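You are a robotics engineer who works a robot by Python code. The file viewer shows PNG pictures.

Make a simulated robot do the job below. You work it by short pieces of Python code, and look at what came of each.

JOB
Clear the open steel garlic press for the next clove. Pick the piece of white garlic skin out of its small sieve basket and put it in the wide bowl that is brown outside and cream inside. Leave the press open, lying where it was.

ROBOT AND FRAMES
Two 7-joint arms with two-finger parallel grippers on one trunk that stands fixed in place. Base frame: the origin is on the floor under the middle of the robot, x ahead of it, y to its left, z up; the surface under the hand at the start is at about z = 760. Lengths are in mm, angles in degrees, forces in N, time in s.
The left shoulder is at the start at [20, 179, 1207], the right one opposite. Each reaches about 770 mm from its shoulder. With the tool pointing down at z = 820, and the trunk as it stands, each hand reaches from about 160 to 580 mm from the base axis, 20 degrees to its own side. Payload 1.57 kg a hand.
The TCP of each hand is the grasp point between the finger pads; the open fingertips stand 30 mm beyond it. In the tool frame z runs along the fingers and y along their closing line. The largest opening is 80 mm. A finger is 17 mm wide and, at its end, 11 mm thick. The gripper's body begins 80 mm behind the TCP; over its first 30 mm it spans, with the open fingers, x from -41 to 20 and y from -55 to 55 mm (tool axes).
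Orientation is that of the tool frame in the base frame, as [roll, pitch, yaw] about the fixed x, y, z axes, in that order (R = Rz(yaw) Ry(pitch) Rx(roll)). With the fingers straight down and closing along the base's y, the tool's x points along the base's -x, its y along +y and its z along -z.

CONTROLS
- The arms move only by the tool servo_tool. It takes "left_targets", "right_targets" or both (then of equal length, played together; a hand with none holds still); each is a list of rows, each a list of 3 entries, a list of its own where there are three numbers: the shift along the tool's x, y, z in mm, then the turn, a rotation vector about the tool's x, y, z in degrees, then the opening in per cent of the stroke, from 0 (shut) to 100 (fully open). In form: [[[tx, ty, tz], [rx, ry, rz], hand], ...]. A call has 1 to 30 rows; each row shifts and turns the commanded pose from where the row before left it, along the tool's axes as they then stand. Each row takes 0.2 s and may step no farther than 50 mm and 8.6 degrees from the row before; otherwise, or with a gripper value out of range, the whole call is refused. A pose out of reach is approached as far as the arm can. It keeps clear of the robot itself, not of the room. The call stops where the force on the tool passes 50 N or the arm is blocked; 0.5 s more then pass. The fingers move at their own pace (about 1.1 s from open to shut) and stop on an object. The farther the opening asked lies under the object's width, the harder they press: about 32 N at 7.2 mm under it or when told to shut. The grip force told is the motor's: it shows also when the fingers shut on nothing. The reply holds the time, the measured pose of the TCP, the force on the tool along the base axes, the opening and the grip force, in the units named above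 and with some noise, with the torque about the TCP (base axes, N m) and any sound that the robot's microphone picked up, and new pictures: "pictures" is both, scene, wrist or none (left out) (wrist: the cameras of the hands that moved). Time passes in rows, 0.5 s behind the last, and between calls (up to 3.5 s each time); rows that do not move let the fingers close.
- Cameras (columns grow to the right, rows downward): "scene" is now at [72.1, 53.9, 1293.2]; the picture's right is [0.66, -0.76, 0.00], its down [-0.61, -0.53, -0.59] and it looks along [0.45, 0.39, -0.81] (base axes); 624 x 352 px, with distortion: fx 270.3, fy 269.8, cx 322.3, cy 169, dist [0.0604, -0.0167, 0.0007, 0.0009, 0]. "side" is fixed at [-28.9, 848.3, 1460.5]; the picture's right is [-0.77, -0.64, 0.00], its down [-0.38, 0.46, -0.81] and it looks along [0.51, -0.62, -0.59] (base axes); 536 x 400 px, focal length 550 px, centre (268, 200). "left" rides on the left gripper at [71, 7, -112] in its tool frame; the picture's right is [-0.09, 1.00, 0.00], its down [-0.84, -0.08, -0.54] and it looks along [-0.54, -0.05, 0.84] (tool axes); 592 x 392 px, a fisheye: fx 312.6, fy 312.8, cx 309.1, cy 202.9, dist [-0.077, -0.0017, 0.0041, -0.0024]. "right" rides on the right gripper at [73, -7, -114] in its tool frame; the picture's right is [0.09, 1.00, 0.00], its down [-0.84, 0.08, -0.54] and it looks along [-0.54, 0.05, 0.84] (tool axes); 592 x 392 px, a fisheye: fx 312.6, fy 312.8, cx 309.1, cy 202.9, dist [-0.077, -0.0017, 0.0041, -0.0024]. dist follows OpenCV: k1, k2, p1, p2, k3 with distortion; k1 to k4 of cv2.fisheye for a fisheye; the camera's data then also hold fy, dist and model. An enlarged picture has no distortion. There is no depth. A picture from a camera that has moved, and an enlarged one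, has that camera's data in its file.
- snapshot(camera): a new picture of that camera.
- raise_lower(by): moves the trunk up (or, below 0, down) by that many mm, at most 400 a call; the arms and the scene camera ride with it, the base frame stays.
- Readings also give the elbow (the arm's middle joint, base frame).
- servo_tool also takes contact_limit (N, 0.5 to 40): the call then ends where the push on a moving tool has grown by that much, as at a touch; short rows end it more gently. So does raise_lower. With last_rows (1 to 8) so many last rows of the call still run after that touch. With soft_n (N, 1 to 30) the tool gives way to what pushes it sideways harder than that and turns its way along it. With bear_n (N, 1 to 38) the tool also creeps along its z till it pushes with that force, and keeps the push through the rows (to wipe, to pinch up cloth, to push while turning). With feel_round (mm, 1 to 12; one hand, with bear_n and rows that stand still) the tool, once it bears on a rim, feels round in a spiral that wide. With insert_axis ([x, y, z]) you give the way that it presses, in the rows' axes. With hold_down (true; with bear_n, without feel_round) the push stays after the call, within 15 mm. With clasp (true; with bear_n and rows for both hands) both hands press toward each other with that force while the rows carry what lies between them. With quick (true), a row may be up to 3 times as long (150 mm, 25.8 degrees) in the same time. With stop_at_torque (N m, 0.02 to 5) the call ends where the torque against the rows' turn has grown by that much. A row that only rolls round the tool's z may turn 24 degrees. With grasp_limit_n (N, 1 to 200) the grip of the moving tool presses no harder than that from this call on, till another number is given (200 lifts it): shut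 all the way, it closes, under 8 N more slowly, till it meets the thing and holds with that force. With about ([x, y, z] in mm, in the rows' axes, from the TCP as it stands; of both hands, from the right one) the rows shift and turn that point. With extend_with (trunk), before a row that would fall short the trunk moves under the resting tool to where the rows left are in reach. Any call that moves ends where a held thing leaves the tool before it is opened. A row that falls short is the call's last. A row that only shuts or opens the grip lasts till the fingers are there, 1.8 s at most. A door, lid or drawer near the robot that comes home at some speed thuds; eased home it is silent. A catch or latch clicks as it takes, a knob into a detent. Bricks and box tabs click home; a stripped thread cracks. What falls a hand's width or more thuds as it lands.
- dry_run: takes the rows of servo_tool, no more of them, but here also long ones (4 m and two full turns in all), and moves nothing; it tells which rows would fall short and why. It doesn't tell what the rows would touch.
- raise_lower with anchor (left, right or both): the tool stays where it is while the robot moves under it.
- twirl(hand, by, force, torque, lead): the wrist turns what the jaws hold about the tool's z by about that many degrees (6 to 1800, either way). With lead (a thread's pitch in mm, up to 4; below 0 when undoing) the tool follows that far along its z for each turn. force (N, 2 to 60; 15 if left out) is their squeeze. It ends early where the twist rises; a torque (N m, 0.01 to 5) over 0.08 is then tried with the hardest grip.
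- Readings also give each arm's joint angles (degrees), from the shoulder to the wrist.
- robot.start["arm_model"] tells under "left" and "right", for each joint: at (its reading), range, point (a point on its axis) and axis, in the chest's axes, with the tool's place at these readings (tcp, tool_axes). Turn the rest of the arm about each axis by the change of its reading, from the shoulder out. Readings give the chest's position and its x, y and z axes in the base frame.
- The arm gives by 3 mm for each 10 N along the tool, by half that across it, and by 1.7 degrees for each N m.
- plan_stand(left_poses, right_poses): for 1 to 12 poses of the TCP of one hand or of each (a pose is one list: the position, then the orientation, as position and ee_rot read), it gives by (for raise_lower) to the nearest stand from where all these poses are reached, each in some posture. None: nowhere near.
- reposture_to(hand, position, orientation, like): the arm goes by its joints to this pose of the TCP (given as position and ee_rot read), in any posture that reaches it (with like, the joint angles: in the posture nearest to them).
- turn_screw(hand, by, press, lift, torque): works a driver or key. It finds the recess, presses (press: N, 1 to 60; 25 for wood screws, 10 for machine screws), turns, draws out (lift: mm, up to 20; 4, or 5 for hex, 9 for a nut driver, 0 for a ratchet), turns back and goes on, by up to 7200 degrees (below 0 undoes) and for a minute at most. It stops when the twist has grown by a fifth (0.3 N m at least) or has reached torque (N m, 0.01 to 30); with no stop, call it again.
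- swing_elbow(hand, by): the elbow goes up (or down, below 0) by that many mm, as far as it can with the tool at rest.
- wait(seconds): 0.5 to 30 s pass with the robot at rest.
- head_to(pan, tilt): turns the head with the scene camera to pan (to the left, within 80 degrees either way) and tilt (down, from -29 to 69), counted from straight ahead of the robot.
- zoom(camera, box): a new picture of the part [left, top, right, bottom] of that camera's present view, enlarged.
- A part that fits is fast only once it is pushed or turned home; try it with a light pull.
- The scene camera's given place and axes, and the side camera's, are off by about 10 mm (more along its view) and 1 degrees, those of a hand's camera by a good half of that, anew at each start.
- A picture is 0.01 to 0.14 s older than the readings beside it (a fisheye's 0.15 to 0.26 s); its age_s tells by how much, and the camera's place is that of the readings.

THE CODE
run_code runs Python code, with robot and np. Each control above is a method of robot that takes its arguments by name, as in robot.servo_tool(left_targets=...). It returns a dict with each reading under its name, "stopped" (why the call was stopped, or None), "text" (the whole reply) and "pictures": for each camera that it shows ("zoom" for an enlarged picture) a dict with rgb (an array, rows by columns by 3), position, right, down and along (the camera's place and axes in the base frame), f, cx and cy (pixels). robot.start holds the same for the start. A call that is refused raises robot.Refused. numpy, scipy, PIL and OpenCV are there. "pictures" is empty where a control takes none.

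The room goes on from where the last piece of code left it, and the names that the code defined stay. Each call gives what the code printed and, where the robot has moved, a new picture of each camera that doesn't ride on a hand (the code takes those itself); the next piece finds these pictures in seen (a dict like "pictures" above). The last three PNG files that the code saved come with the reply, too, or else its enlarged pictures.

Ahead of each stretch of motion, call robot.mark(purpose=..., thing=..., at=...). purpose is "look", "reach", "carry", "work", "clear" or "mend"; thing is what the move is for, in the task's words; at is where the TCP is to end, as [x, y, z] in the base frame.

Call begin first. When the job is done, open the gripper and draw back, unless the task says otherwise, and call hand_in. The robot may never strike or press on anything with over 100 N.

Request:
begin()

```text
The code runs in /workdir/runs/start0.
time: 0.0
left_position: [355.0, 373.9, 1128.7]
left_ee_rot: [179.9, 0.1, -179.9]
left_force: [-0.1, -0.1, -0.2]
left_ft_torque: [0.0, -0.01, -0.01]
left_gripper_width: 80.1
left_grip_force: 0.1
left_joint angles: [-20.1, 115.9, 25.7, 98.6, 114.4, -89.7, 18.8]
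left_elbow: [90.6, 431.8, 1327.9]
right_position: [394.9, 64.5, 1127.4]
right_ee_rot: [180.0, 0.0, -180.0]
right_force: [-0.4, -0.2, 0.7]
right_ft_torque: [0.01, 0.01, -0.01]
right_gripper_width: 79.6
right_grip_force: 0.0
right_joint angles: [111.6, 6.6, -93.5, 79.8, -68.7, 92.9, -106.9]
right_elbow: [294.7, -185.6, 1314.3]
trunk travel left (down, up): [-260.0, 310.0]
chest position: [-0.5, -0.4, 1206.8]
chest axes: [[1.0, 0.0, 0.0], [0.0, 1.0, 0.0], [0.0, 0.0, 1.0]]
head pan, tilt: [40.9, 53.8]
at 0 s; pictures: scene, side
```

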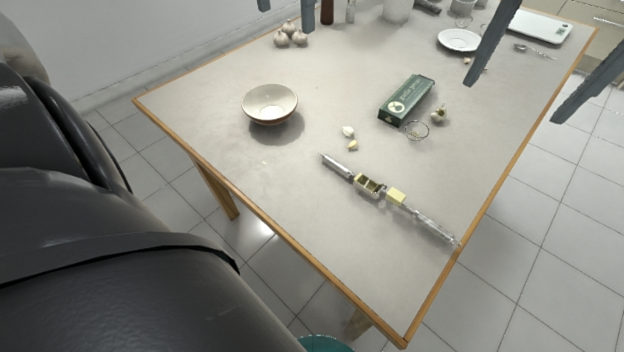

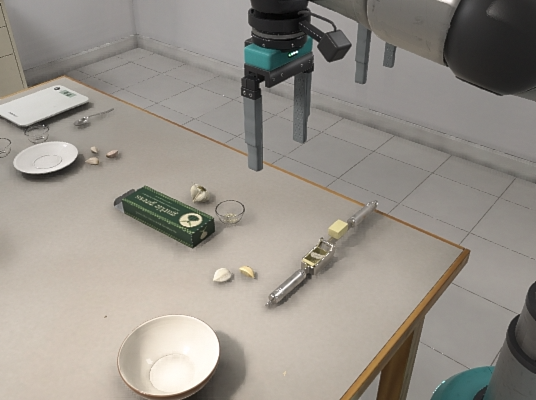

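```python
from PIL import Image
import cv2
print(robot.start.keys())
def sv(p,name):
    Image.fromarray(p['rgb']).save(name)
z1=robot.zoom(camera='scene',box=[335,155,415,215])['pictures']['zoom']
z2=robot.zoom(camera='side',box=[285,220,365,285])['pictures']['zoom']
z3=robot.zoom(camera='side',box=[240,180,400,320])['pictures']['zoom']
for z in (z1,z2): print({k:v for k,v in z.items() if k!='rgb'}, z['rgb'].shape)
sv(z1,'z1.png');sv(z2,'z2.png');sv(z3,'z3.png')
print(robot.start['arm_model'])
```

```text
dict_keys(['stopped', 'text', 'time', 'left_position', 'left_ee_rot', 'left_force', 'left_ft_torque', 'left_gripper_width', 'left_grip_force', 'left_joint angles', 'left_elbow', 'right_position', 'right_ee_rot', 'right_force', 'right_ft_torque', 'right_gripper_width', 'right_grip_force', 'right_joint angles', 'right_elbow', 'trunk travel left (down, up)', 'chest position', 'chest axes', 'head pan, tilt', 'pictures', 'arm_model'])
{'position': array([  72.1,   53.9, 1293.2]), 'right': array([ 0.6553, -0.7554,  0.    ]), 'down': array([-0.6095, -0.5287, -0.5908]), 'along': array([ 0.4463,  0.3871, -0.8068]), 'f': 1576.6, 'cx': 6.7, 'cy': 81.8, 'age_s': 0.026} (350, 624, 3)
{'position': array([ -28.9,  848.3, 1460.5]), 'right': array([-0.7706, -0.6374,  0.    ]), 'down': array([-0.3777,  0.4566, -0.8056]), 'along': array([ 0.5134, -0.6207, -0.5925]), 'f': 3381.5, 'cx': -82.8, 'cy': -123.1, 'age_s': 0.042} (400, 536, 3)
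{'left': {'at': [-20.11, 115.88, 25.69, 98.6, 114.42, -89.67, 18.84], 'range': [[-66.0, 170.0], [-23.0, 147.0], [-147.0, 147.0], [2.0, 144.0], [-164.0, 164.0], [-115.0, 115.0], [-172.0, 172.0]], 'point': [[20.0, 113.2, 0.0], [20.0, 179.2, 0.0], [33.1, 257.8, 35.8], [91.5, 435.9, 120.9], [181.3, 432.6, 132.2], [354.3, 373.8, 131.2], [354.3, 373.8, 76.2]], 'axis': [[0.0, -1.0, 0.0], [0.939, 0.0, -0.3439], [-0.1501, -0.8997, -0.4098], [0.1283, 0.3933, -0.9104], [-0.9469, 0.3216, 0.0055], [-0.3216, -0.9469, -0.0003], [-0.0004, -0.0002, 1.0]], 'slides': [False, False, False, False, False, False, False], 'tcp': [354.4, 373.9, -78.8], 'tool_axes': [[-1.0, -0.0014, -0.0004], [-0.0014, 1.0, 0.0002], [0.0004, 0.0002, -1.0]]}, 'right': {'at': [111.62, 6.61, -93.47, 79.83, -68.7, 92.91, -106.9], 'range': [[-66.0, 170.0], [-23.0, 147.0], [-147.0, 147.0], [2.0, 144.0], [-164.0, 164.0], [-115.0, 115.0], [-172.0, 172.0]], 'point': [[20.0, -113.2, 0.0], [20.0, -179.2, 0.0], [100.7, -189.3, 32.0], [292.6, -184.6, 106.2], [342.6, -110.6, 120.8], [395.6, 64.1, 130.1], [395.6, 64.1, 75.1]], 'axis': [[0.0, -1.0, 0.0], [0.3684, 0.0, -0.9297], [0.9235, -0.115, 0.3659], [-0.3612, 0.0601, 0.9305], [0.2901, 0.9556, 0.0509], [-0.9569, 0.2905, 0.0001], [-0.0001, 0.0002, -1.0]], 'slides': [False, False, False, False, False, False, False], 'tcp': [395.6, 64.1, -79.9], 'tool_axes': [[-1.0, -0.0002, 0.0001], [-0.0002, 1.0, 0.0002], [-0.0001, 0.0002, -1.0]]}}
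at 0 s; pictures: z1.png, z2.png, z3.png
```

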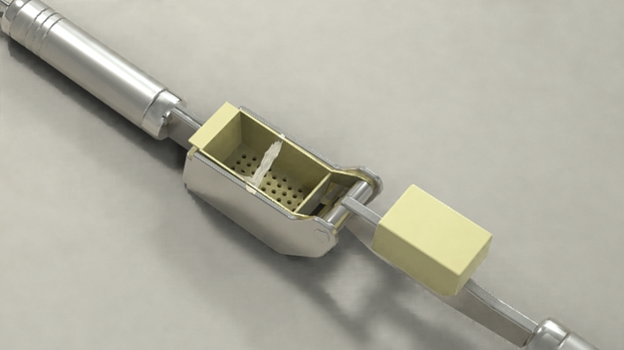

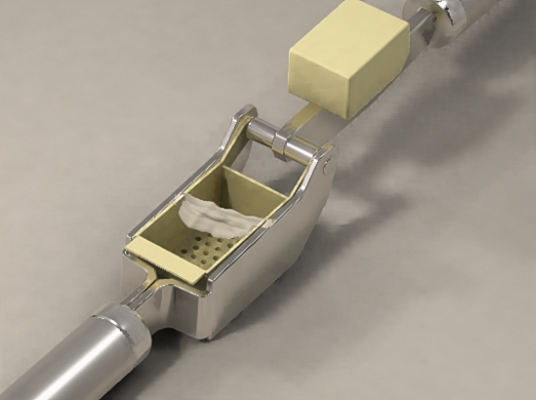

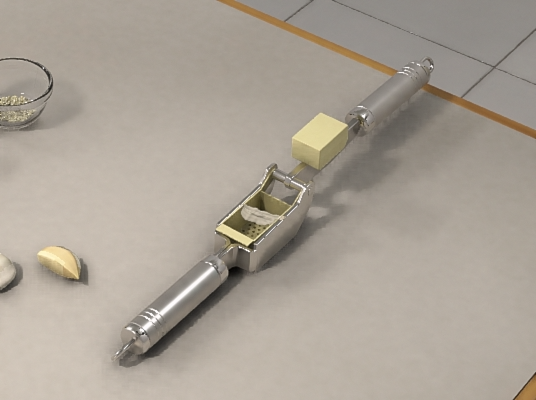

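```python
za=robot.zoom(camera='scene',box=[348,172,392,202])['pictures']['zoom']
zb=robot.zoom(camera='side',box=[298,236,340,276])['pictures']['zoom']
def up(p,name,s=2):
    Image.fromarray(p['rgb']).resize((p['rgb'].shape[1]*s,p['rgb'].shape[0]*s),Image.LANCZOS).save(name)
up(za,'za.png');up(zb,'zb.png')
for z in (za,zb): print({k:v for k,v in z.items() if k!='rgb'}, z['rgb'].shape)
l0=robot.snapshot(camera='left')['pictures']['left']
r0=robot.snapshot(camera='right')['pictures']['right']
Image.fromarray(np.hstack([l0['rgb'],r0['rgb']])).save('lr.png')
for z in (l0,r0): print({k:v for k,v in z.items() if k!='rgb'}, z['rgb'].shape)
```

```text
{'position': array([  72.1,   53.9, 1293.2]), 'right': array([ 0.6553, -0.7554,  0.    ]), 'down': array([-0.6095, -0.5287, -0.5908]), 'along': array([ 0.4463,  0.3871, -0.8068]), 'f': 3148.7, 'cx': -241.7, 'cy': -34.6, 'age_s': 0.026} (350, 624, 3)
{'position': array([ -28.9,  848.3, 1460.5]), 'right': array([-0.7706, -0.6374,  0.    ]), 'down': array([-0.3777,  0.4566, -0.8056]), 'along': array([ 0.5134, -0.6207, -0.5925]), 'f': 5495.0, 'cx': -242.0, 'cy': -360.0, 'age_s': 0.042} (400, 536, 3)
{'position': array([ 282.3,  379.6, 1240.7]), 'right': array([ 9.030e-02,  9.959e-01, -4.000e-04]), 'down': array([ 0.8367, -0.0757,  0.5424]), 'along': array([ 0.5402, -0.0493, -0.8401]), 'f': 312.6, 'cx': 309.1, 'cy': 202.9, 'fy': 312.8, 'dist': array([-0.077 , -0.0017,  0.0041, -0.0024]), 'model': 'fisheye', 'age_s': 0.204} (392, 592, 3)
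{'position': array([ 324.4,   58. , 1242. ]), 'right': array([-9.320e-02,  9.956e-01,  6.000e-04]), 'down': array([0.8367, 0.078 , 0.5421]), 'along': array([ 0.5397,  0.0511, -0.8403]), 'f': 312.6, 'cx': 309.1, 'cy': 202.9, 'fy': 312.8, 'dist': array([-0.077 , -0.0017,  0.0041, -0.0024]), 'model': 'fisheye', 'age_s': 0.214} (392, 592, 3)
at 0 s; pictures: za.png, zb.png, lr.png
```

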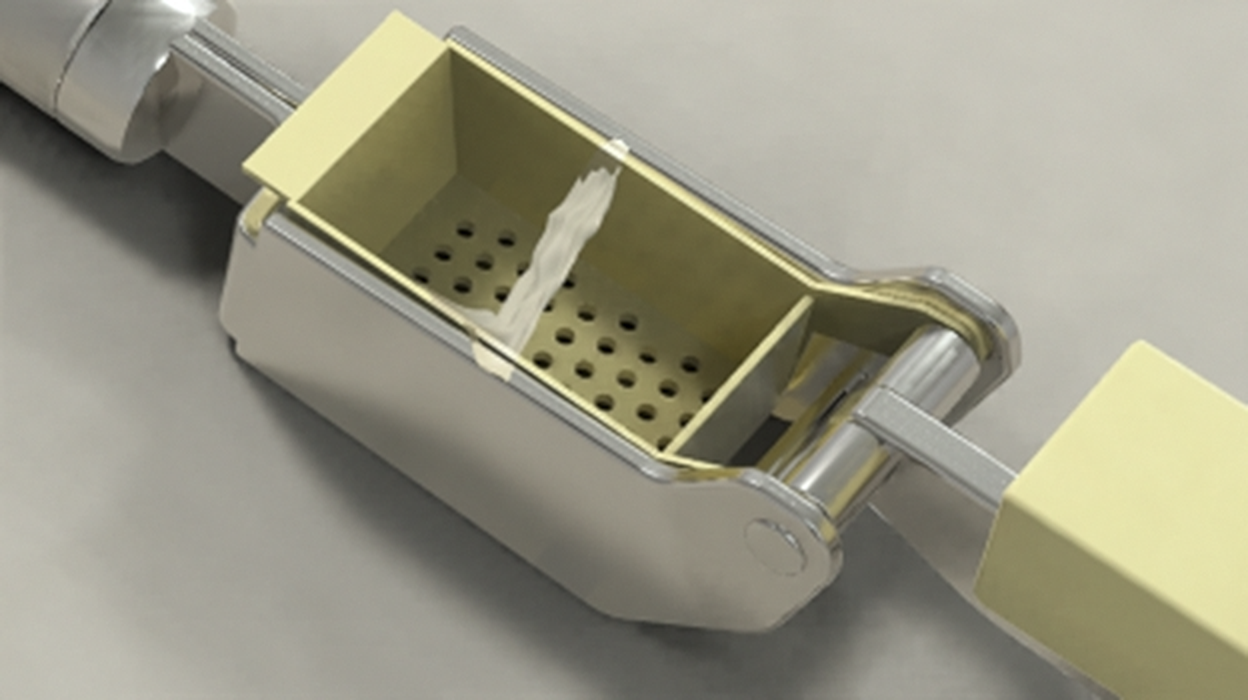

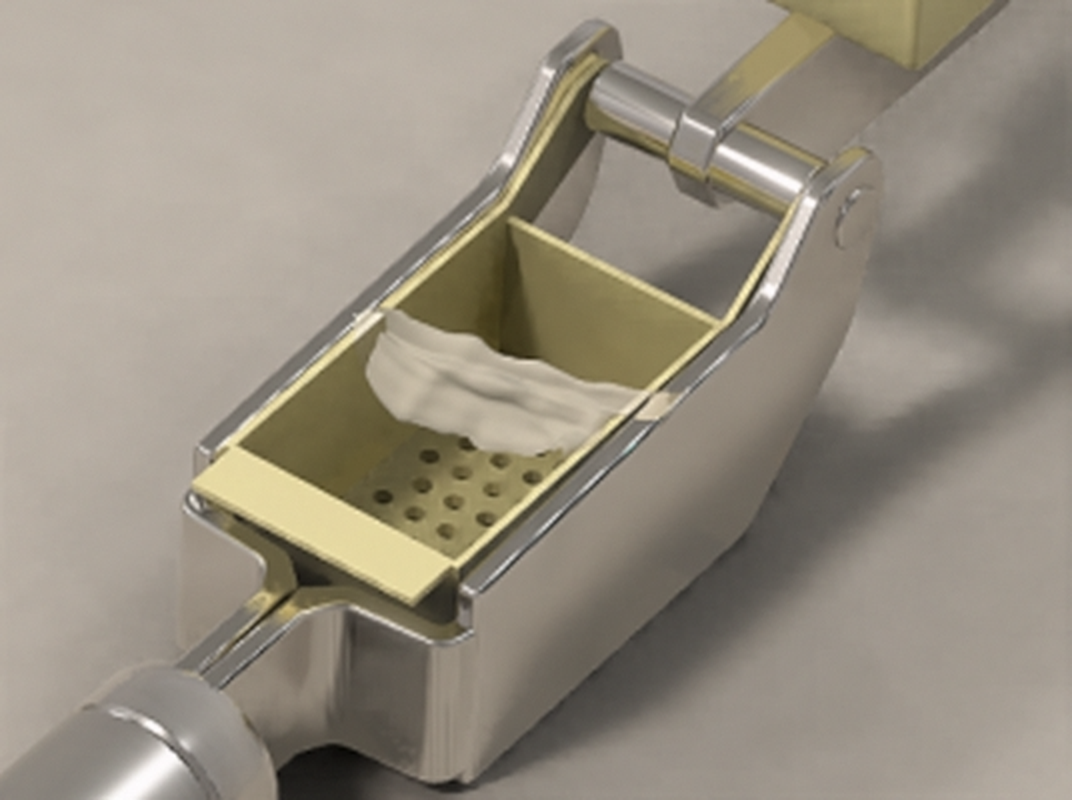

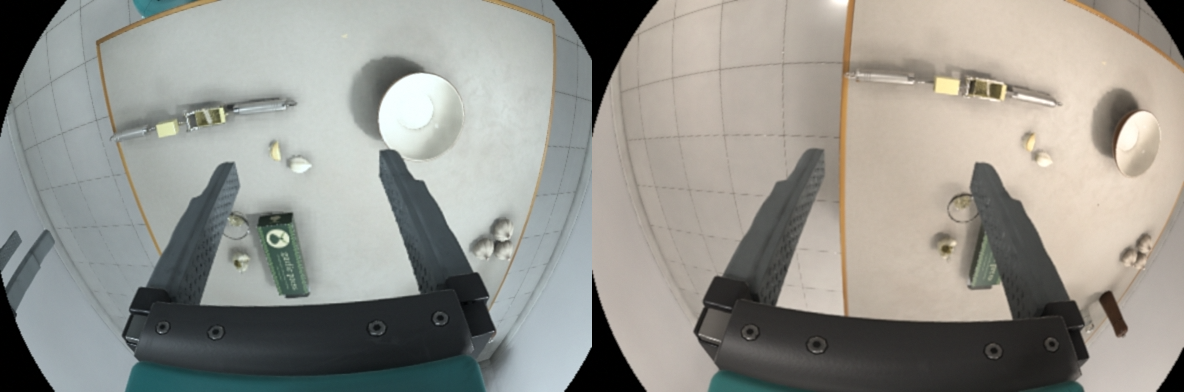

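```python
zl=robot.zoom(camera='left',box=[182,98,234,134])['pictures']['zoom']
zr=robot.zoom(camera='right',box=[368,72,420,108])['pictures']['zoom']
up(zl,'zl.png');up(zr,'zr.png')
for z in (zl,zr): print({k:v for k,v in z.items() if k!='rgb'}, z['rgb'].shape)
```

```text
{'position': array([ 282.3,  379.6, 1240.7]), 'right': array([ 9.030e-02,  9.959e-01, -4.000e-04]), 'down': array([ 0.8367, -0.0757,  0.5424]), 'along': array([ 0.5402, -0.0493, -0.8401]), 'f': 2208.5, 'cx': 1083.0, 'cy': 970.6, 'age_s': 0.204} (592, 592, 3)
{'position': array([ 324.4,   58. , 1242. ]), 'right': array([-9.320e-02,  9.956e-01,  6.000e-04]), 'down': array([0.8367, 0.078 , 0.5421]), 'along': array([ 0.5397,  0.0511, -0.8403]), 'f': 2208.5, 'cx': -373.9, 'cy': 1180.3, 'age_s': 0.214} (592, 592, 3)
at 0 s; pictures: zl.png, zr.png
```

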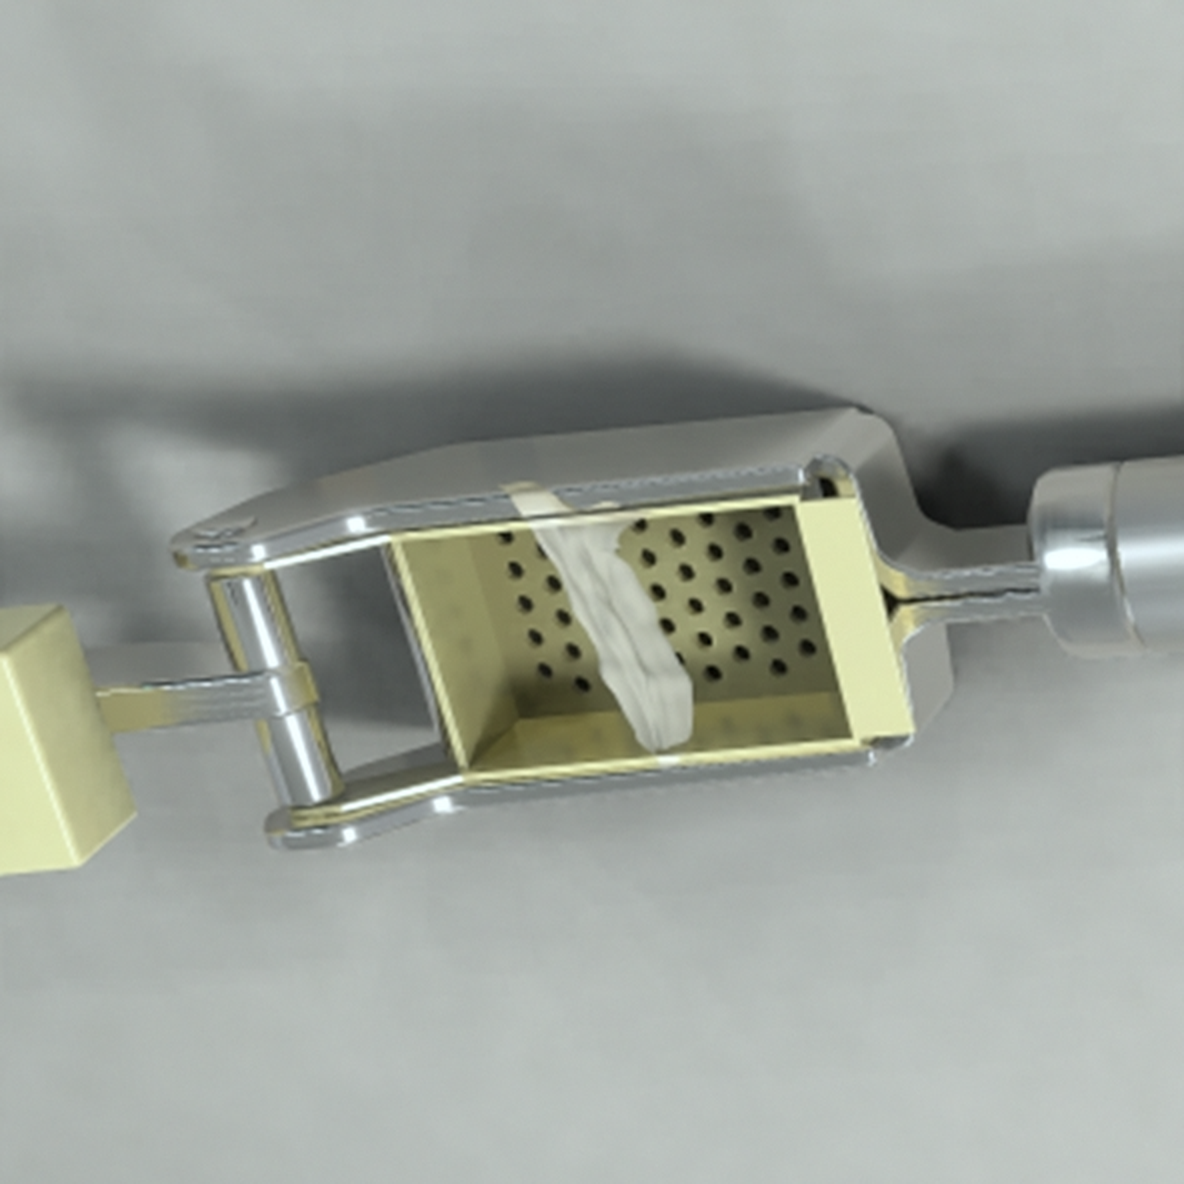

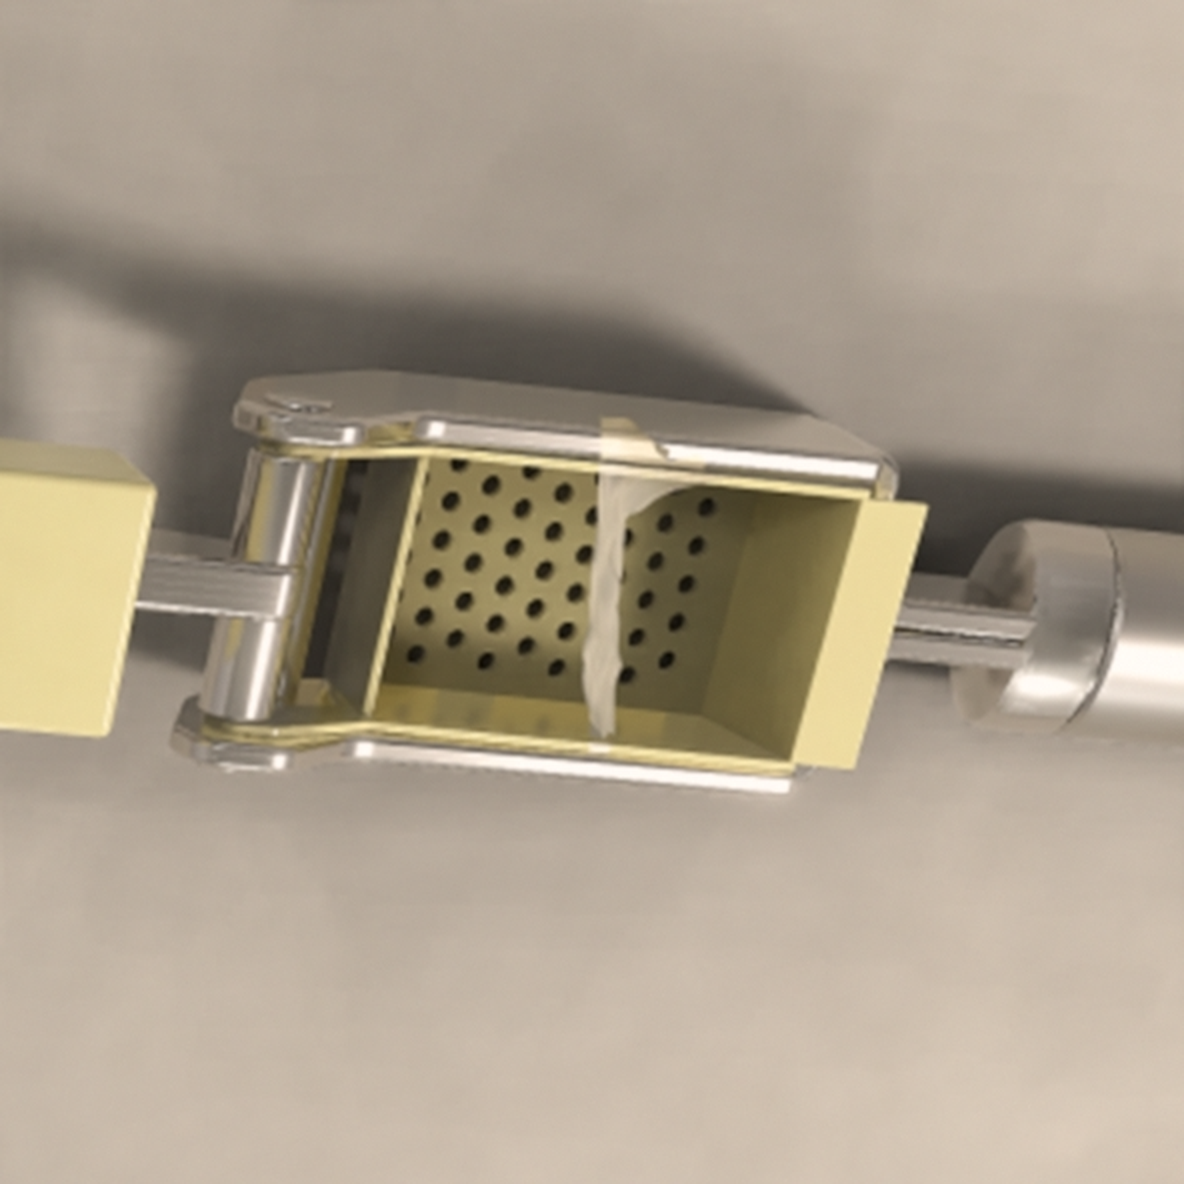

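```python
from scipy.spatial.transform import Rotation as Rot
from scipy.optimize import least_squares
def ray(p,u,v,s=1):
    u=(u+0.5)/s-0.5; v=(v+0.5)/s-0.5
    if p.get('model')=='fisheye':
        K=np.array([[p['f'],0,p['cx']],[0,p['fy'],p['cy']],[0,0,1]])
        x,y=cv2.fisheye.undistortPoints(np.array([[[u,v]]],float),K,np.array(p['dist']))[0,0]
    elif 'dist' in p:
        K=np.array([[p['f'],0,p['cx']],[0,p['fy'],p['cy']],[0,0,1]])
        x,y=cv2.undistortPoints(np.array([[[u,v]]],float),K,np.array(p['dist']))[0,0]
    else:
        x=(u-p['cx'])/p['f'];y=(v-p['cy'])/p['f']
    d=p['along']+x*p['right']+y*p['down']
    return np.array(p['position']),d/np.linalg.norm(d)
def tri(rs):
    A=np.zeros((3,3));b=np.zeros(3)
    for o,d in rs:
        M=np.eye(3)-np.outer(d,d);A+=M;b+=M@o
    X=np.linalg.solve(A,b)
    return X,[round(float(np.linalg.norm(np.cross(X-o,d))),1) for o,d in rs]
def proj(p,X,s=1):
    d=np.array(X)-p['position']
    x=d@p['right']/(d@p['along']);y=d@p['down']/(d@p['along'])
    if p.get('model')=='fisheye':
        r=np.hypot(x,y);t=np.arctan(r);k=p['dist']
        td=t*(1+k[0]*t**2+k[1]*t**4+k[2]*t**6+k[3]*t**8)
        x,y=x*td/r,y*td/r
    u=p['f']*x+p['cx'];v=p.get('fy',p['f'])*y+p['cy']
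    return np.array([(u+0.5)*s-0.5,(v+0.5)*s-0.5])
cams=[za,zb,zl,zr]
obs={'A':[(290,203),(455,562),(797,503),(862,500)],
'B':[(451,47),(238,446),(852,737),(790,762)],
'C':[(806,295),(510,222),(468,770),(375,712)],
'D':[(662,452),(714,328),(398,543),(428,460)],
'tabA':[(243,164),(415,602),(855,499),(928,504)],
'tabB':[(396,11),(192,486),(912,733),(854,768)],
'sNear':[(490,372),(672,400),(520,485),(612,420)],
'sFar':[(618,143),(385,310),(660,757),(600,748)]}
for k,o in obs.items():
    print(k,*tri([ray(c,*q,2) for c,q in zip(cams,o)]), tri([ray(c,*q,2) for c,q in zip(cams[2:],o[2:])]))
def adj(c,x):
    R=Rot.from_rotvec(np.radians(x[3:])).as_matrix()
    d=dict(c);d['position']=c['position']+x[:3]
    for k in('right','down','along'):d[k]=R@c[k]
    return d
keys=list(obs)
X0=np.array([tri([ray(c,*q,2) for c,q in zip(cams,obs[k])])[0] for k in keys])
sig=[(8,.7),(8,.7),(4,.4),(4,.4)]
def res(x):
    r=[]
    P=x[24:].reshape(-1,3)
    for i,c in enumerate(cams):
        xx=x[6*i:6*i+6];cc=adj(c,xx)
        r+=list(xx[:3]/sig[i][0])+list(xx[3:]/sig[i][1])
        for j,k in enumerate(keys):
            r+=list((proj(cc,P[j],2)-obs[k][i])/(3 if k[0]!='s' else 20))
    return np.array(r)
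s=least_squares(res,np.r_[np.zeros(24),X0.ravel()])
np.set_printoptions(precision=2,suppress=True)
print(s.x[:24].reshape(4,6));P=dict(zip(keys,s.x[24:].reshape(-1,3)))
for k in P:print(k,P[k],[ (proj(adj(c,s.x[6*i:6*i+6]),P[k],2)-obs[k][i]).round(0) for i,c in enumerate(cams)])
for a,b in('AB','BC','CD','DA'):print(a,b,np.linalg.norm(P[a]-P[b]))
camadj=s.x[:24].reshape(4,6)
```

```text
A [387.67984573 224.16450027 769.51054029] [0.9, 10.1, 5.7, 4.8] (array([392.33377452, 225.76723367, 771.75644721]), [0.5, 0.5])
B [412.87914495 223.665915   769.72370716] [0.1, 10.3, 5.3, 5.1] (array([417.2564317 , 225.4695293 , 772.26724466]), [0.2, 0.2])
C [412.83044933 180.3241099  767.69928281] [0.2, 10.4, 5.8, 4.8] (array([417.18310565, 182.51429472, 770.33576126]), [0.6, 0.6])
D [388.74052659 180.35273832 767.3547628 ] [0.2, 9.9, 5.4, 4.7] (array([392.98882329, 182.27778495, 770.02773699]), [0.5, 0.5])
tabA [387.6659773  230.5790015  769.75647525] [0.5, 10.3, 5.8, 4.7] (array([392.12241248, 232.15217472, 772.58837479]), [0.7, 0.7])
tabB [412.95356465 230.45496597 769.64491359] [0.3, 10.3, 5.4, 5.0] (array([417.24205223, 232.08379863, 772.57784265]), [0.3, 0.3])
sNear [382.6730783  196.63460633 772.50835544] [0.8, 9.8, 5.7, 4.5] (array([387.25148982, 198.37688542, 774.05521113]), [0.7, 0.7])
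sFar [412.22772642 203.02618599 772.71296703] [0.3, 11.1, 5.5, 5.5] (array([417.16154492, 205.06227564, 774.1681182 ]), [0.1, 0.1])
[[ 7.07  0.37 -7.9   0.04 -0.17  0.22]
 [ 2.73  2.7   2.75  0.13 -0.61  0.05]
 [-2.13 -0.08  2.25 -0.11  0.11 -0.08]
 [-0.32 -0.69 -0.97 -0.14  0.13  0.01]]
A [390.15 223.64 771.31] [array([ 4., -1.]), array([-0.,  2.]), array([-1., -0.]), array([ 2., -1.])]
B [415.33 223.19 771.3 ] [array([-1., -0.]), array([-0., -0.]), array([-0.,  2.]), array([-1., -2.])]
C [415.03 180.1  769.97] [array([-2., -1.]), array([-1., -0.]), array([-2., -2.]), array([-2.,  1.])]
D [390.97 180.12 769.87] [array([-0.,  1.]), array([2., 0.]), array([1., 2.]), array([1., 1.])]
tabA [390.13 230.05 771.44] [array([-1.,  1.]), array([-1., -1.]), array([ 0., -2.]), array([-0.,  1.])]
tabB [415.44 229.97 771.11] [array([-1., -0.]), array([ 1., -1.]), array([2., 1.]), array([-1., -1.])]
sNear [385.   196.26 774.79] [array([ 5., -1.]), array([1., 5.]), array([-4.,  1.]), array([5., 1.])]
sFar [414.59 202.6  774.55] [array([1., 2.]), array([-9., -1.]), array([-5.,  2.]), array([ 2., -8.])]
A B 25.191802692591587
B C 43.10951211591883
C D 24.067561200074962
D A 43.55226117331497
at 0 s; pictures: none, as the robot has not moved
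```

```python
za2=robot.zoom(camera='scene',box=[358,177,380,193])['pictures']['zoom']
zb2=robot.zoom(camera='side',box=[306,246,330,264])['pictures']['zoom']
zl2=robot.zoom(camera='left',box=[197,105,219,127])['pictures']['zoom']
up(za2,'za.png');up(zb2,'zb.png');up(zl2,'zl.png')
```

```text
at 0 s; pictures: za.png, zb.png, zl.png
```

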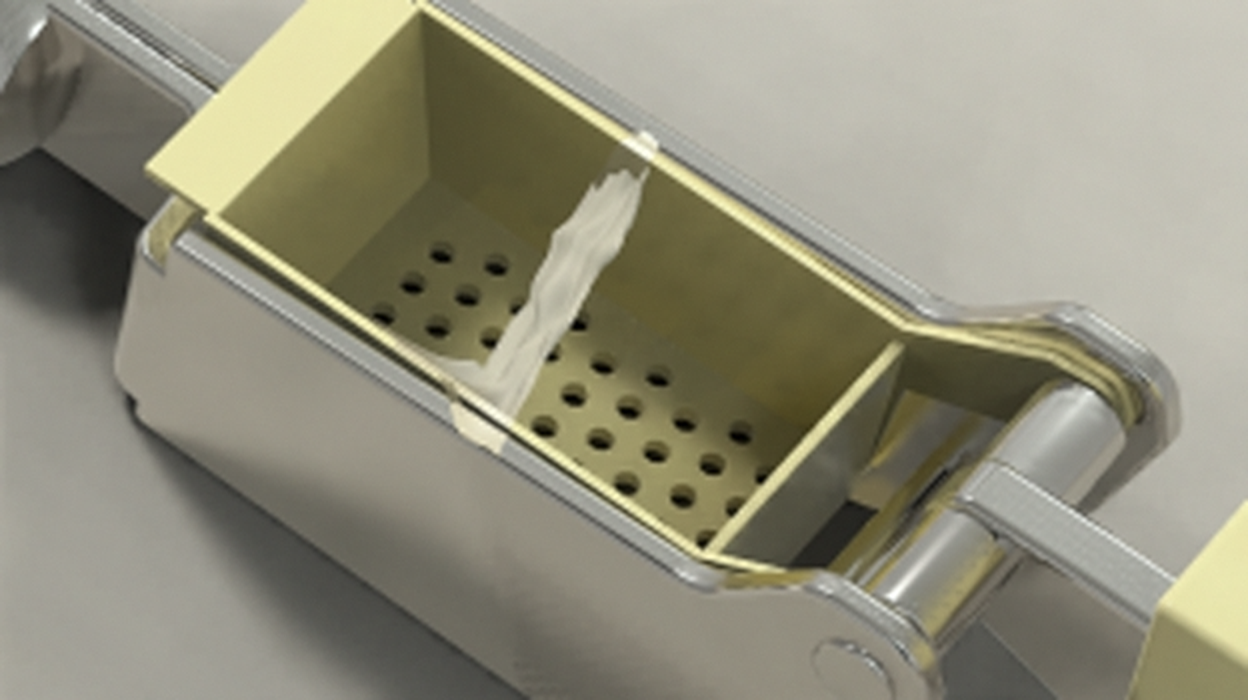

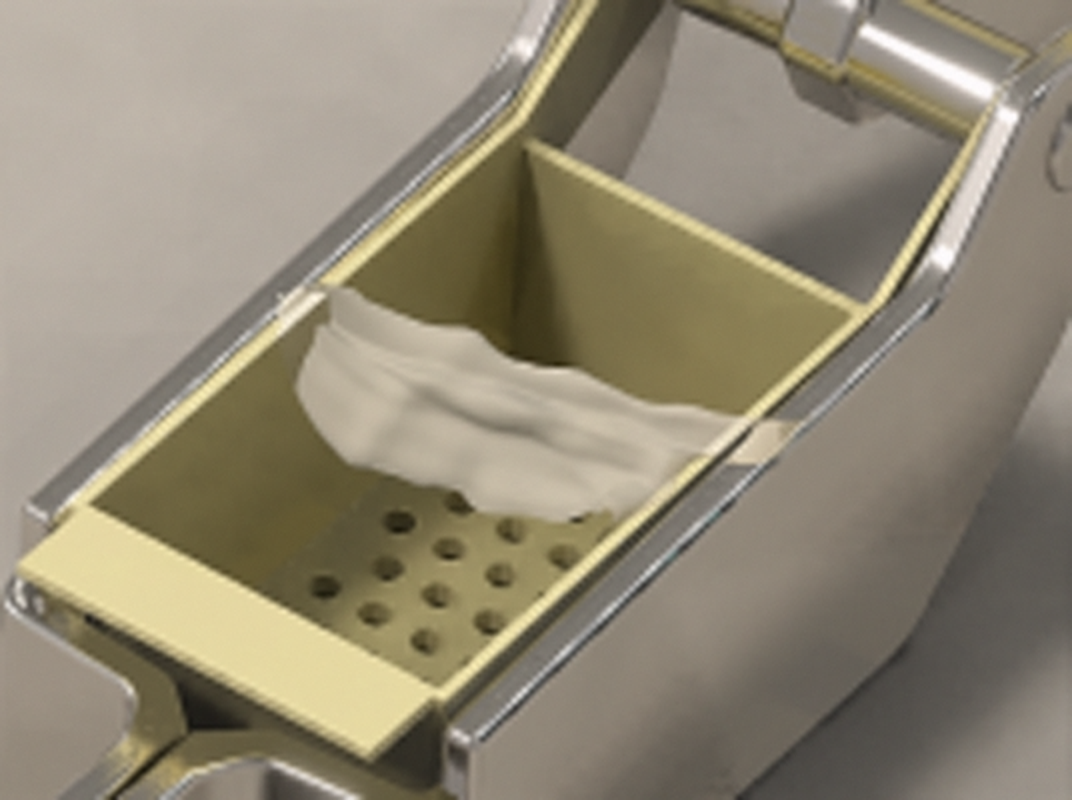

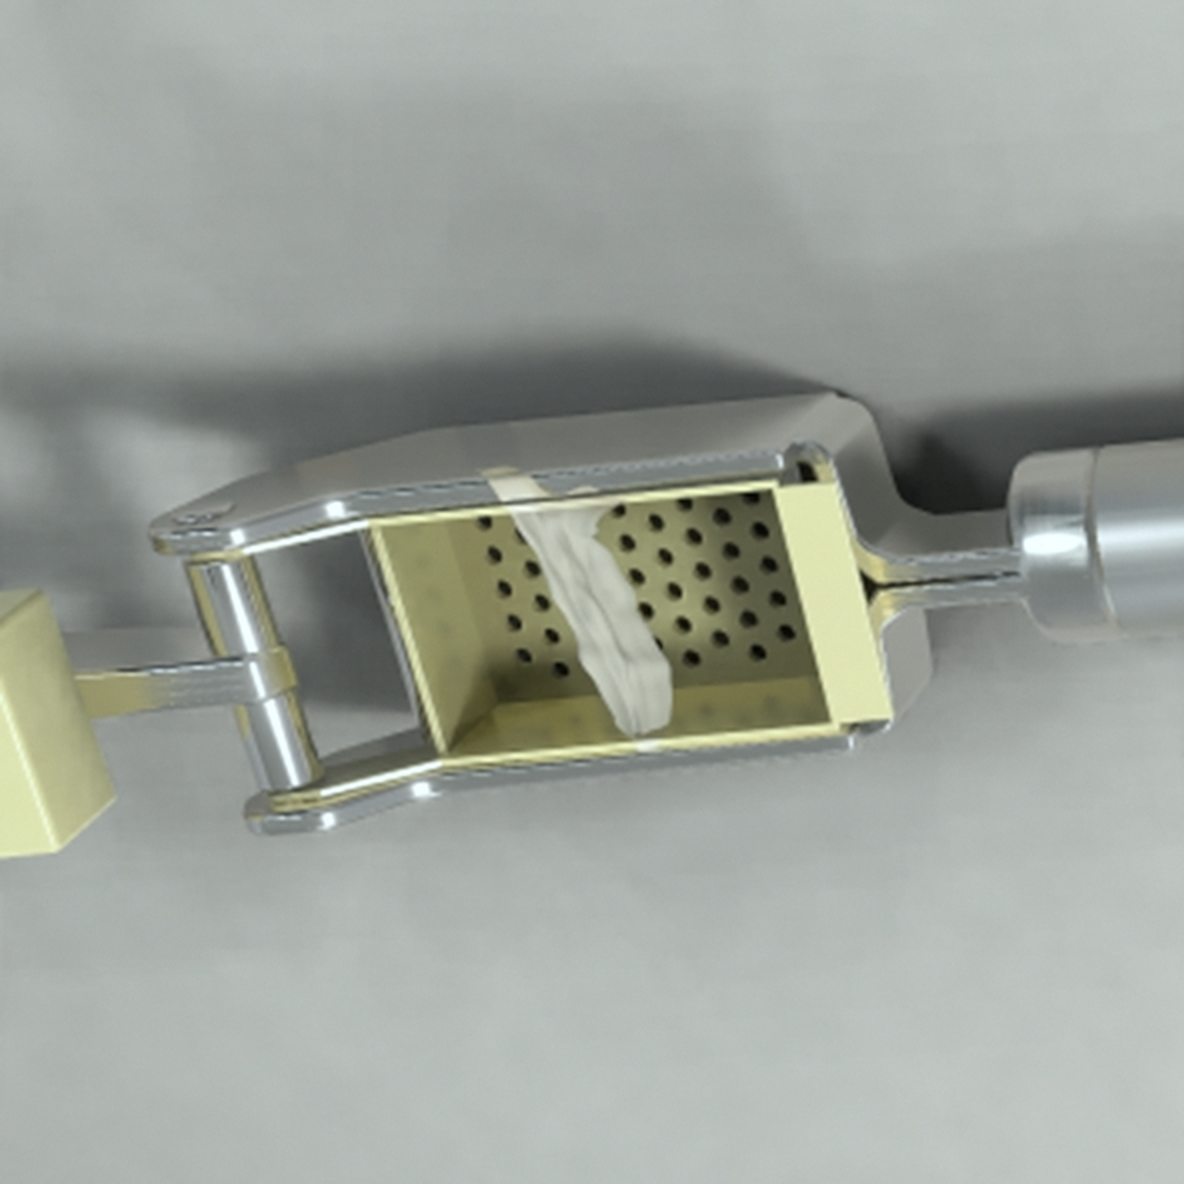

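```python
A0,A1,A2,A3=camadj
def T(*a): return tri([ray(c,u,v,2) for c,u,v in a])
a2,b2,l2,r1=adj(za2,A0),adj(zb2,A1),adj(zl2,A2),adj(zr,A3)
print('bump',T((a2,555,232),(b2,465,328),(l2,580,655)))
print('fartop',T((a2,620,168),(b2,340,288),(l2,630,735),(r1,605,738)))
print('lowfar',T((b2,350,462),(l2,668,660),(a2,615,258)))
print('lowmid',T((b2,480,512),(l2,638,590)))
print('floor B',T((a2,432,180),(r1,703,713)))
print('floor C',T((l2,497,703),(b2,515,350)))
print('body bottom A',T((a2,135,412),(l2,838,393),(adj(zb,A1),470,783)))
# bowl
zs=robot.zoom(camera='scene',box=[230,75,310,135])['pictures']['zoom']
zt=robot.zoom(camera='left',box=[365,60,477,172])['pictures']['zoom']
zu=robot.zoom(camera='side',box=[105,305,235,400])['pictures']['zoom']
sv(zs,'z1.png');sv(zt,'z2.png');sv(zu,'z3.png')
```

```text
bump (array([403.38, 201.69, 776.89]), [1.4, 0.7, 1.3])
fartop (array([413.15, 202.52, 774.53]), [1.6, 0.7, 0.5, 1.2])
lowfar (array([411.06, 202.63, 762.  ]), [0.5, 2.0, 1.6])
lowmid (array([400.7 , 204.37, 765.84]), [0.1, 0.1])
floor B (array([415.1 , 219.28, 752.62]), [0.1, 0.1])
floor C (array([414.24, 181.18, 754.96]), [0.1, 0.1])
body bottom A (array([386.3 , 225.18, 747.22]), [0.0, 0.2, 0.2])
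at 0 s; pictures: z1.png, z2.png, z3.png
```

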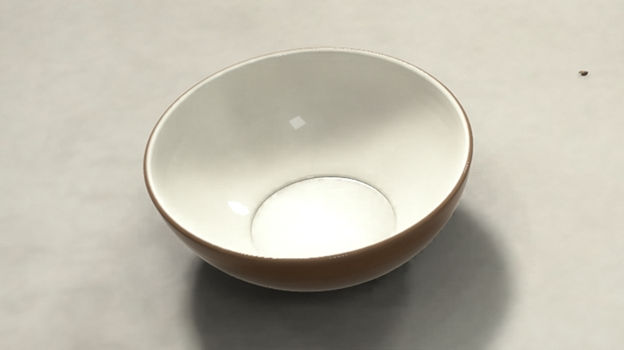

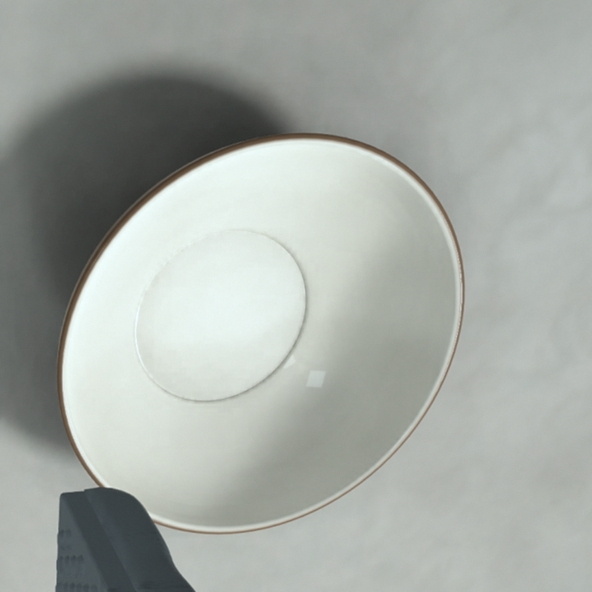

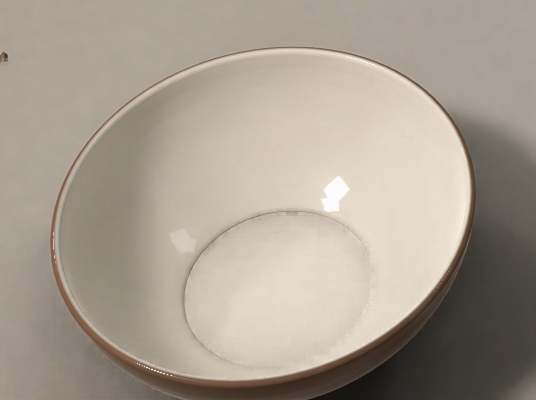

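```python
def fitcircle(sets,x0):
    def r(x):
        out=[]
        for c,pts in sets:
            for u,v in pts:
                o,d=ray(c,u,v);p=o+d*(x[2]-o[2])/d[2]
                out.append(np.hypot(*(p[:2]-x[:2]))-x[3])
        return np.array(out)
    s=least_squares(r,x0);return s.x,np.abs(s.fun).max()
S,L,U=adj(zs,A0),adj(zt,A2),adj(zu,A1)
print(fitcircle([(S,[(143,170),(330,47),(473,140),(300,259),(200,82),(430,217)]),(L,[(305,133),(465,290),(220,533),(57,375),(150,190),(400,447)]),(U,[(295,47),(476,195),(235,385),(52,240),(130,106),(400,322)])],[380,500,800,60]))
print(fitcircle([(S,[(250,228),(330,177),(397,218),(280,187)]),(L,[(243,229),(307,295),(200,401),(134,335),(280,365)]),(U,[(295,210),(184,300),(372,270),(215,238)])],[380,500,750,30]))
f1=robot.zoom(camera='left',box=[190,150,260,220])['pictures']['zoom']
f2=robot.zoom(camera='left',box=[365,140,435,210])['pictures']['zoom']
f3=robot.zoom(camera='side',box=[225,90,335,180])['pictures']['zoom']
sv(f1,'z1.png');sv(f2,'z2.png');up(f3,'z3.png')
```

```text
(array([423.89, 543.21, 806.2 ,  74.43]), np.float64(2.3146279242017442))
(array([424.43, 544.19, 758.77,  34.8 ]), np.float64(2.2972051192582086))
at 0 s; pictures: z1.png, z2.png, z3.png
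```

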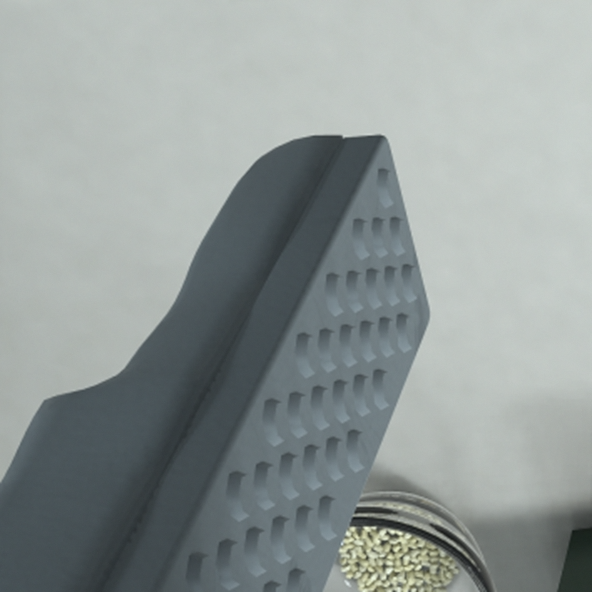

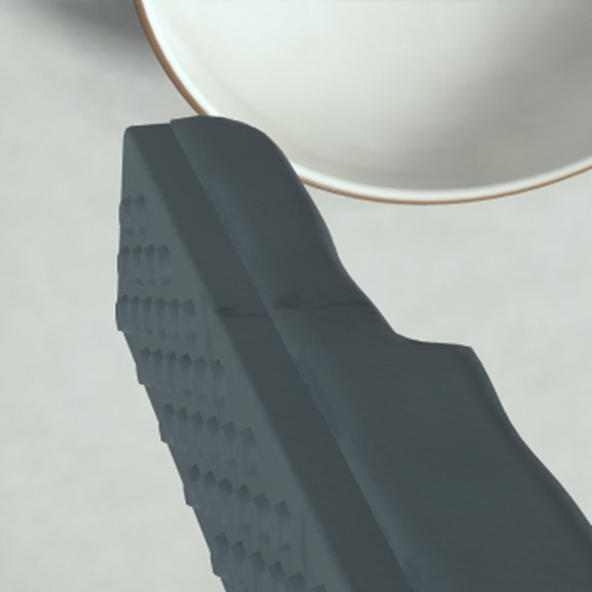

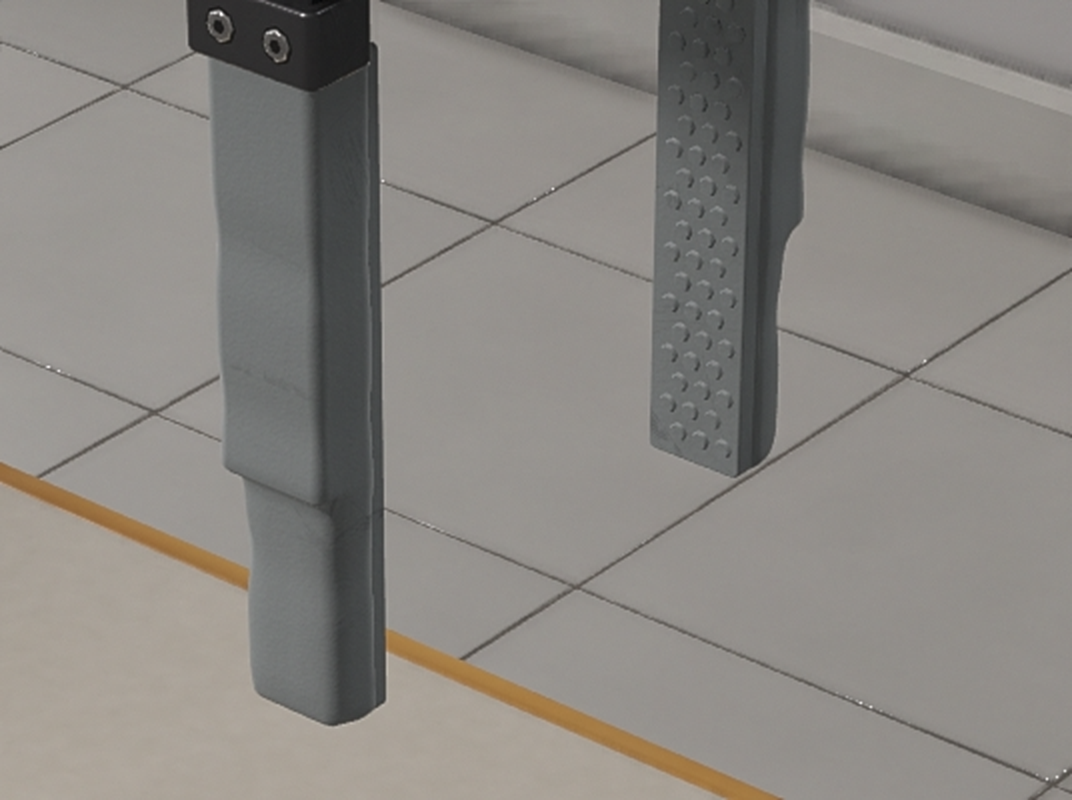

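```python
def Rof(e): return Rot.from_euler('xyz',e,degrees=True).as_matrix()
p0=np.array(robot.start['left_position']);R0=Rof(robot.start['left_ee_rot'])
for c,t,o,s_ in[(f1,(8.5,-40,30),(386,137),1),(f1,(-8.5,-40,30),(430,315),1),(f2,(8.5,40,30),(126,128),1),(f2,(-8.5,40,30),(118,315),1),(f3,(-8.5,-40,30),(650,443),2),(f3,(8.5,-40,30),(738,477),2),(f3,(8.5,40,30),(385,702),2)]:
    X=p0+R0@t
    print(proj(c,X,s_),proj(adj(c,A2 if s_==1 else A1),X,s_),o,'px/mm',s_*c['f']/np.linalg.norm(X-c['position']))
f4=robot.zoom(camera='side',box=[345,45,405,90])['pictures']['zoom']
f5=robot.zoom(camera='scene',box=[450,55,590,135])['pictures']['zoom']
f6=robot.zoom(camera='scene',box=[250,0,325,42])['pictures']['zoom']
up(f4,'z1.png');up(f5,'z2.png');up(f6,'z3.png')
print(robot.plan_stand(left_poses=[[403,201,790,180,0,180],[403,201,880,180,0,180],[424,543,880,180,0,180],[424,543,805,180,0,180]]))
print(robot.dry_run(left_targets=[[[-48,-172,260],[0,0,0],20],[[0,0,80],[0,0,0],20],[[0,0,-80],[0,0,0],20],[[-21,342,0],[0,0,0],20],[[0,0,65],[0,0,0],20]])['text'])
```

```text
[365.94 153.76] [386.3  170.98] (386, 137) px/mm 13.58969814152565
[417.77 359.2 ] [436.25 371.82] (430, 315) px/mm 12.996749478988697
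[190.03 135.9 ] [188.19 155.04] (126, 128) px/mm 13.844612260178735
[178.48 352.06] [177.35 366.39] (118, 315) px/mm 13.219193456665126
[598.38 369.78] [650.23 408.01] (650, 443) px/mm 6.588815798709899
[688.6  405.74] [740.79 443.29] (738, 477) px/mm 6.668187095680557
[340.34 626.84] [397.04 667.42] (385, 702) px/mm 7.1981967104032325
{'stopped': None, 'text': 'by: None', 'by': None, 'pictures': {}}
left hand would fall short: row 1, 2, 3, 4, 5 (row 1: joint 1, 2 at its end (1 is at the shoulder); short by 11.0 mm and 0.0 degrees; the last pose is in reach with the trunk moved by -50.0 mm; with extend_with the robot looks for a place from which the rows are in reach)
at 0 s; pictures: scene, side, z1.png, z2.png, z3.png
```

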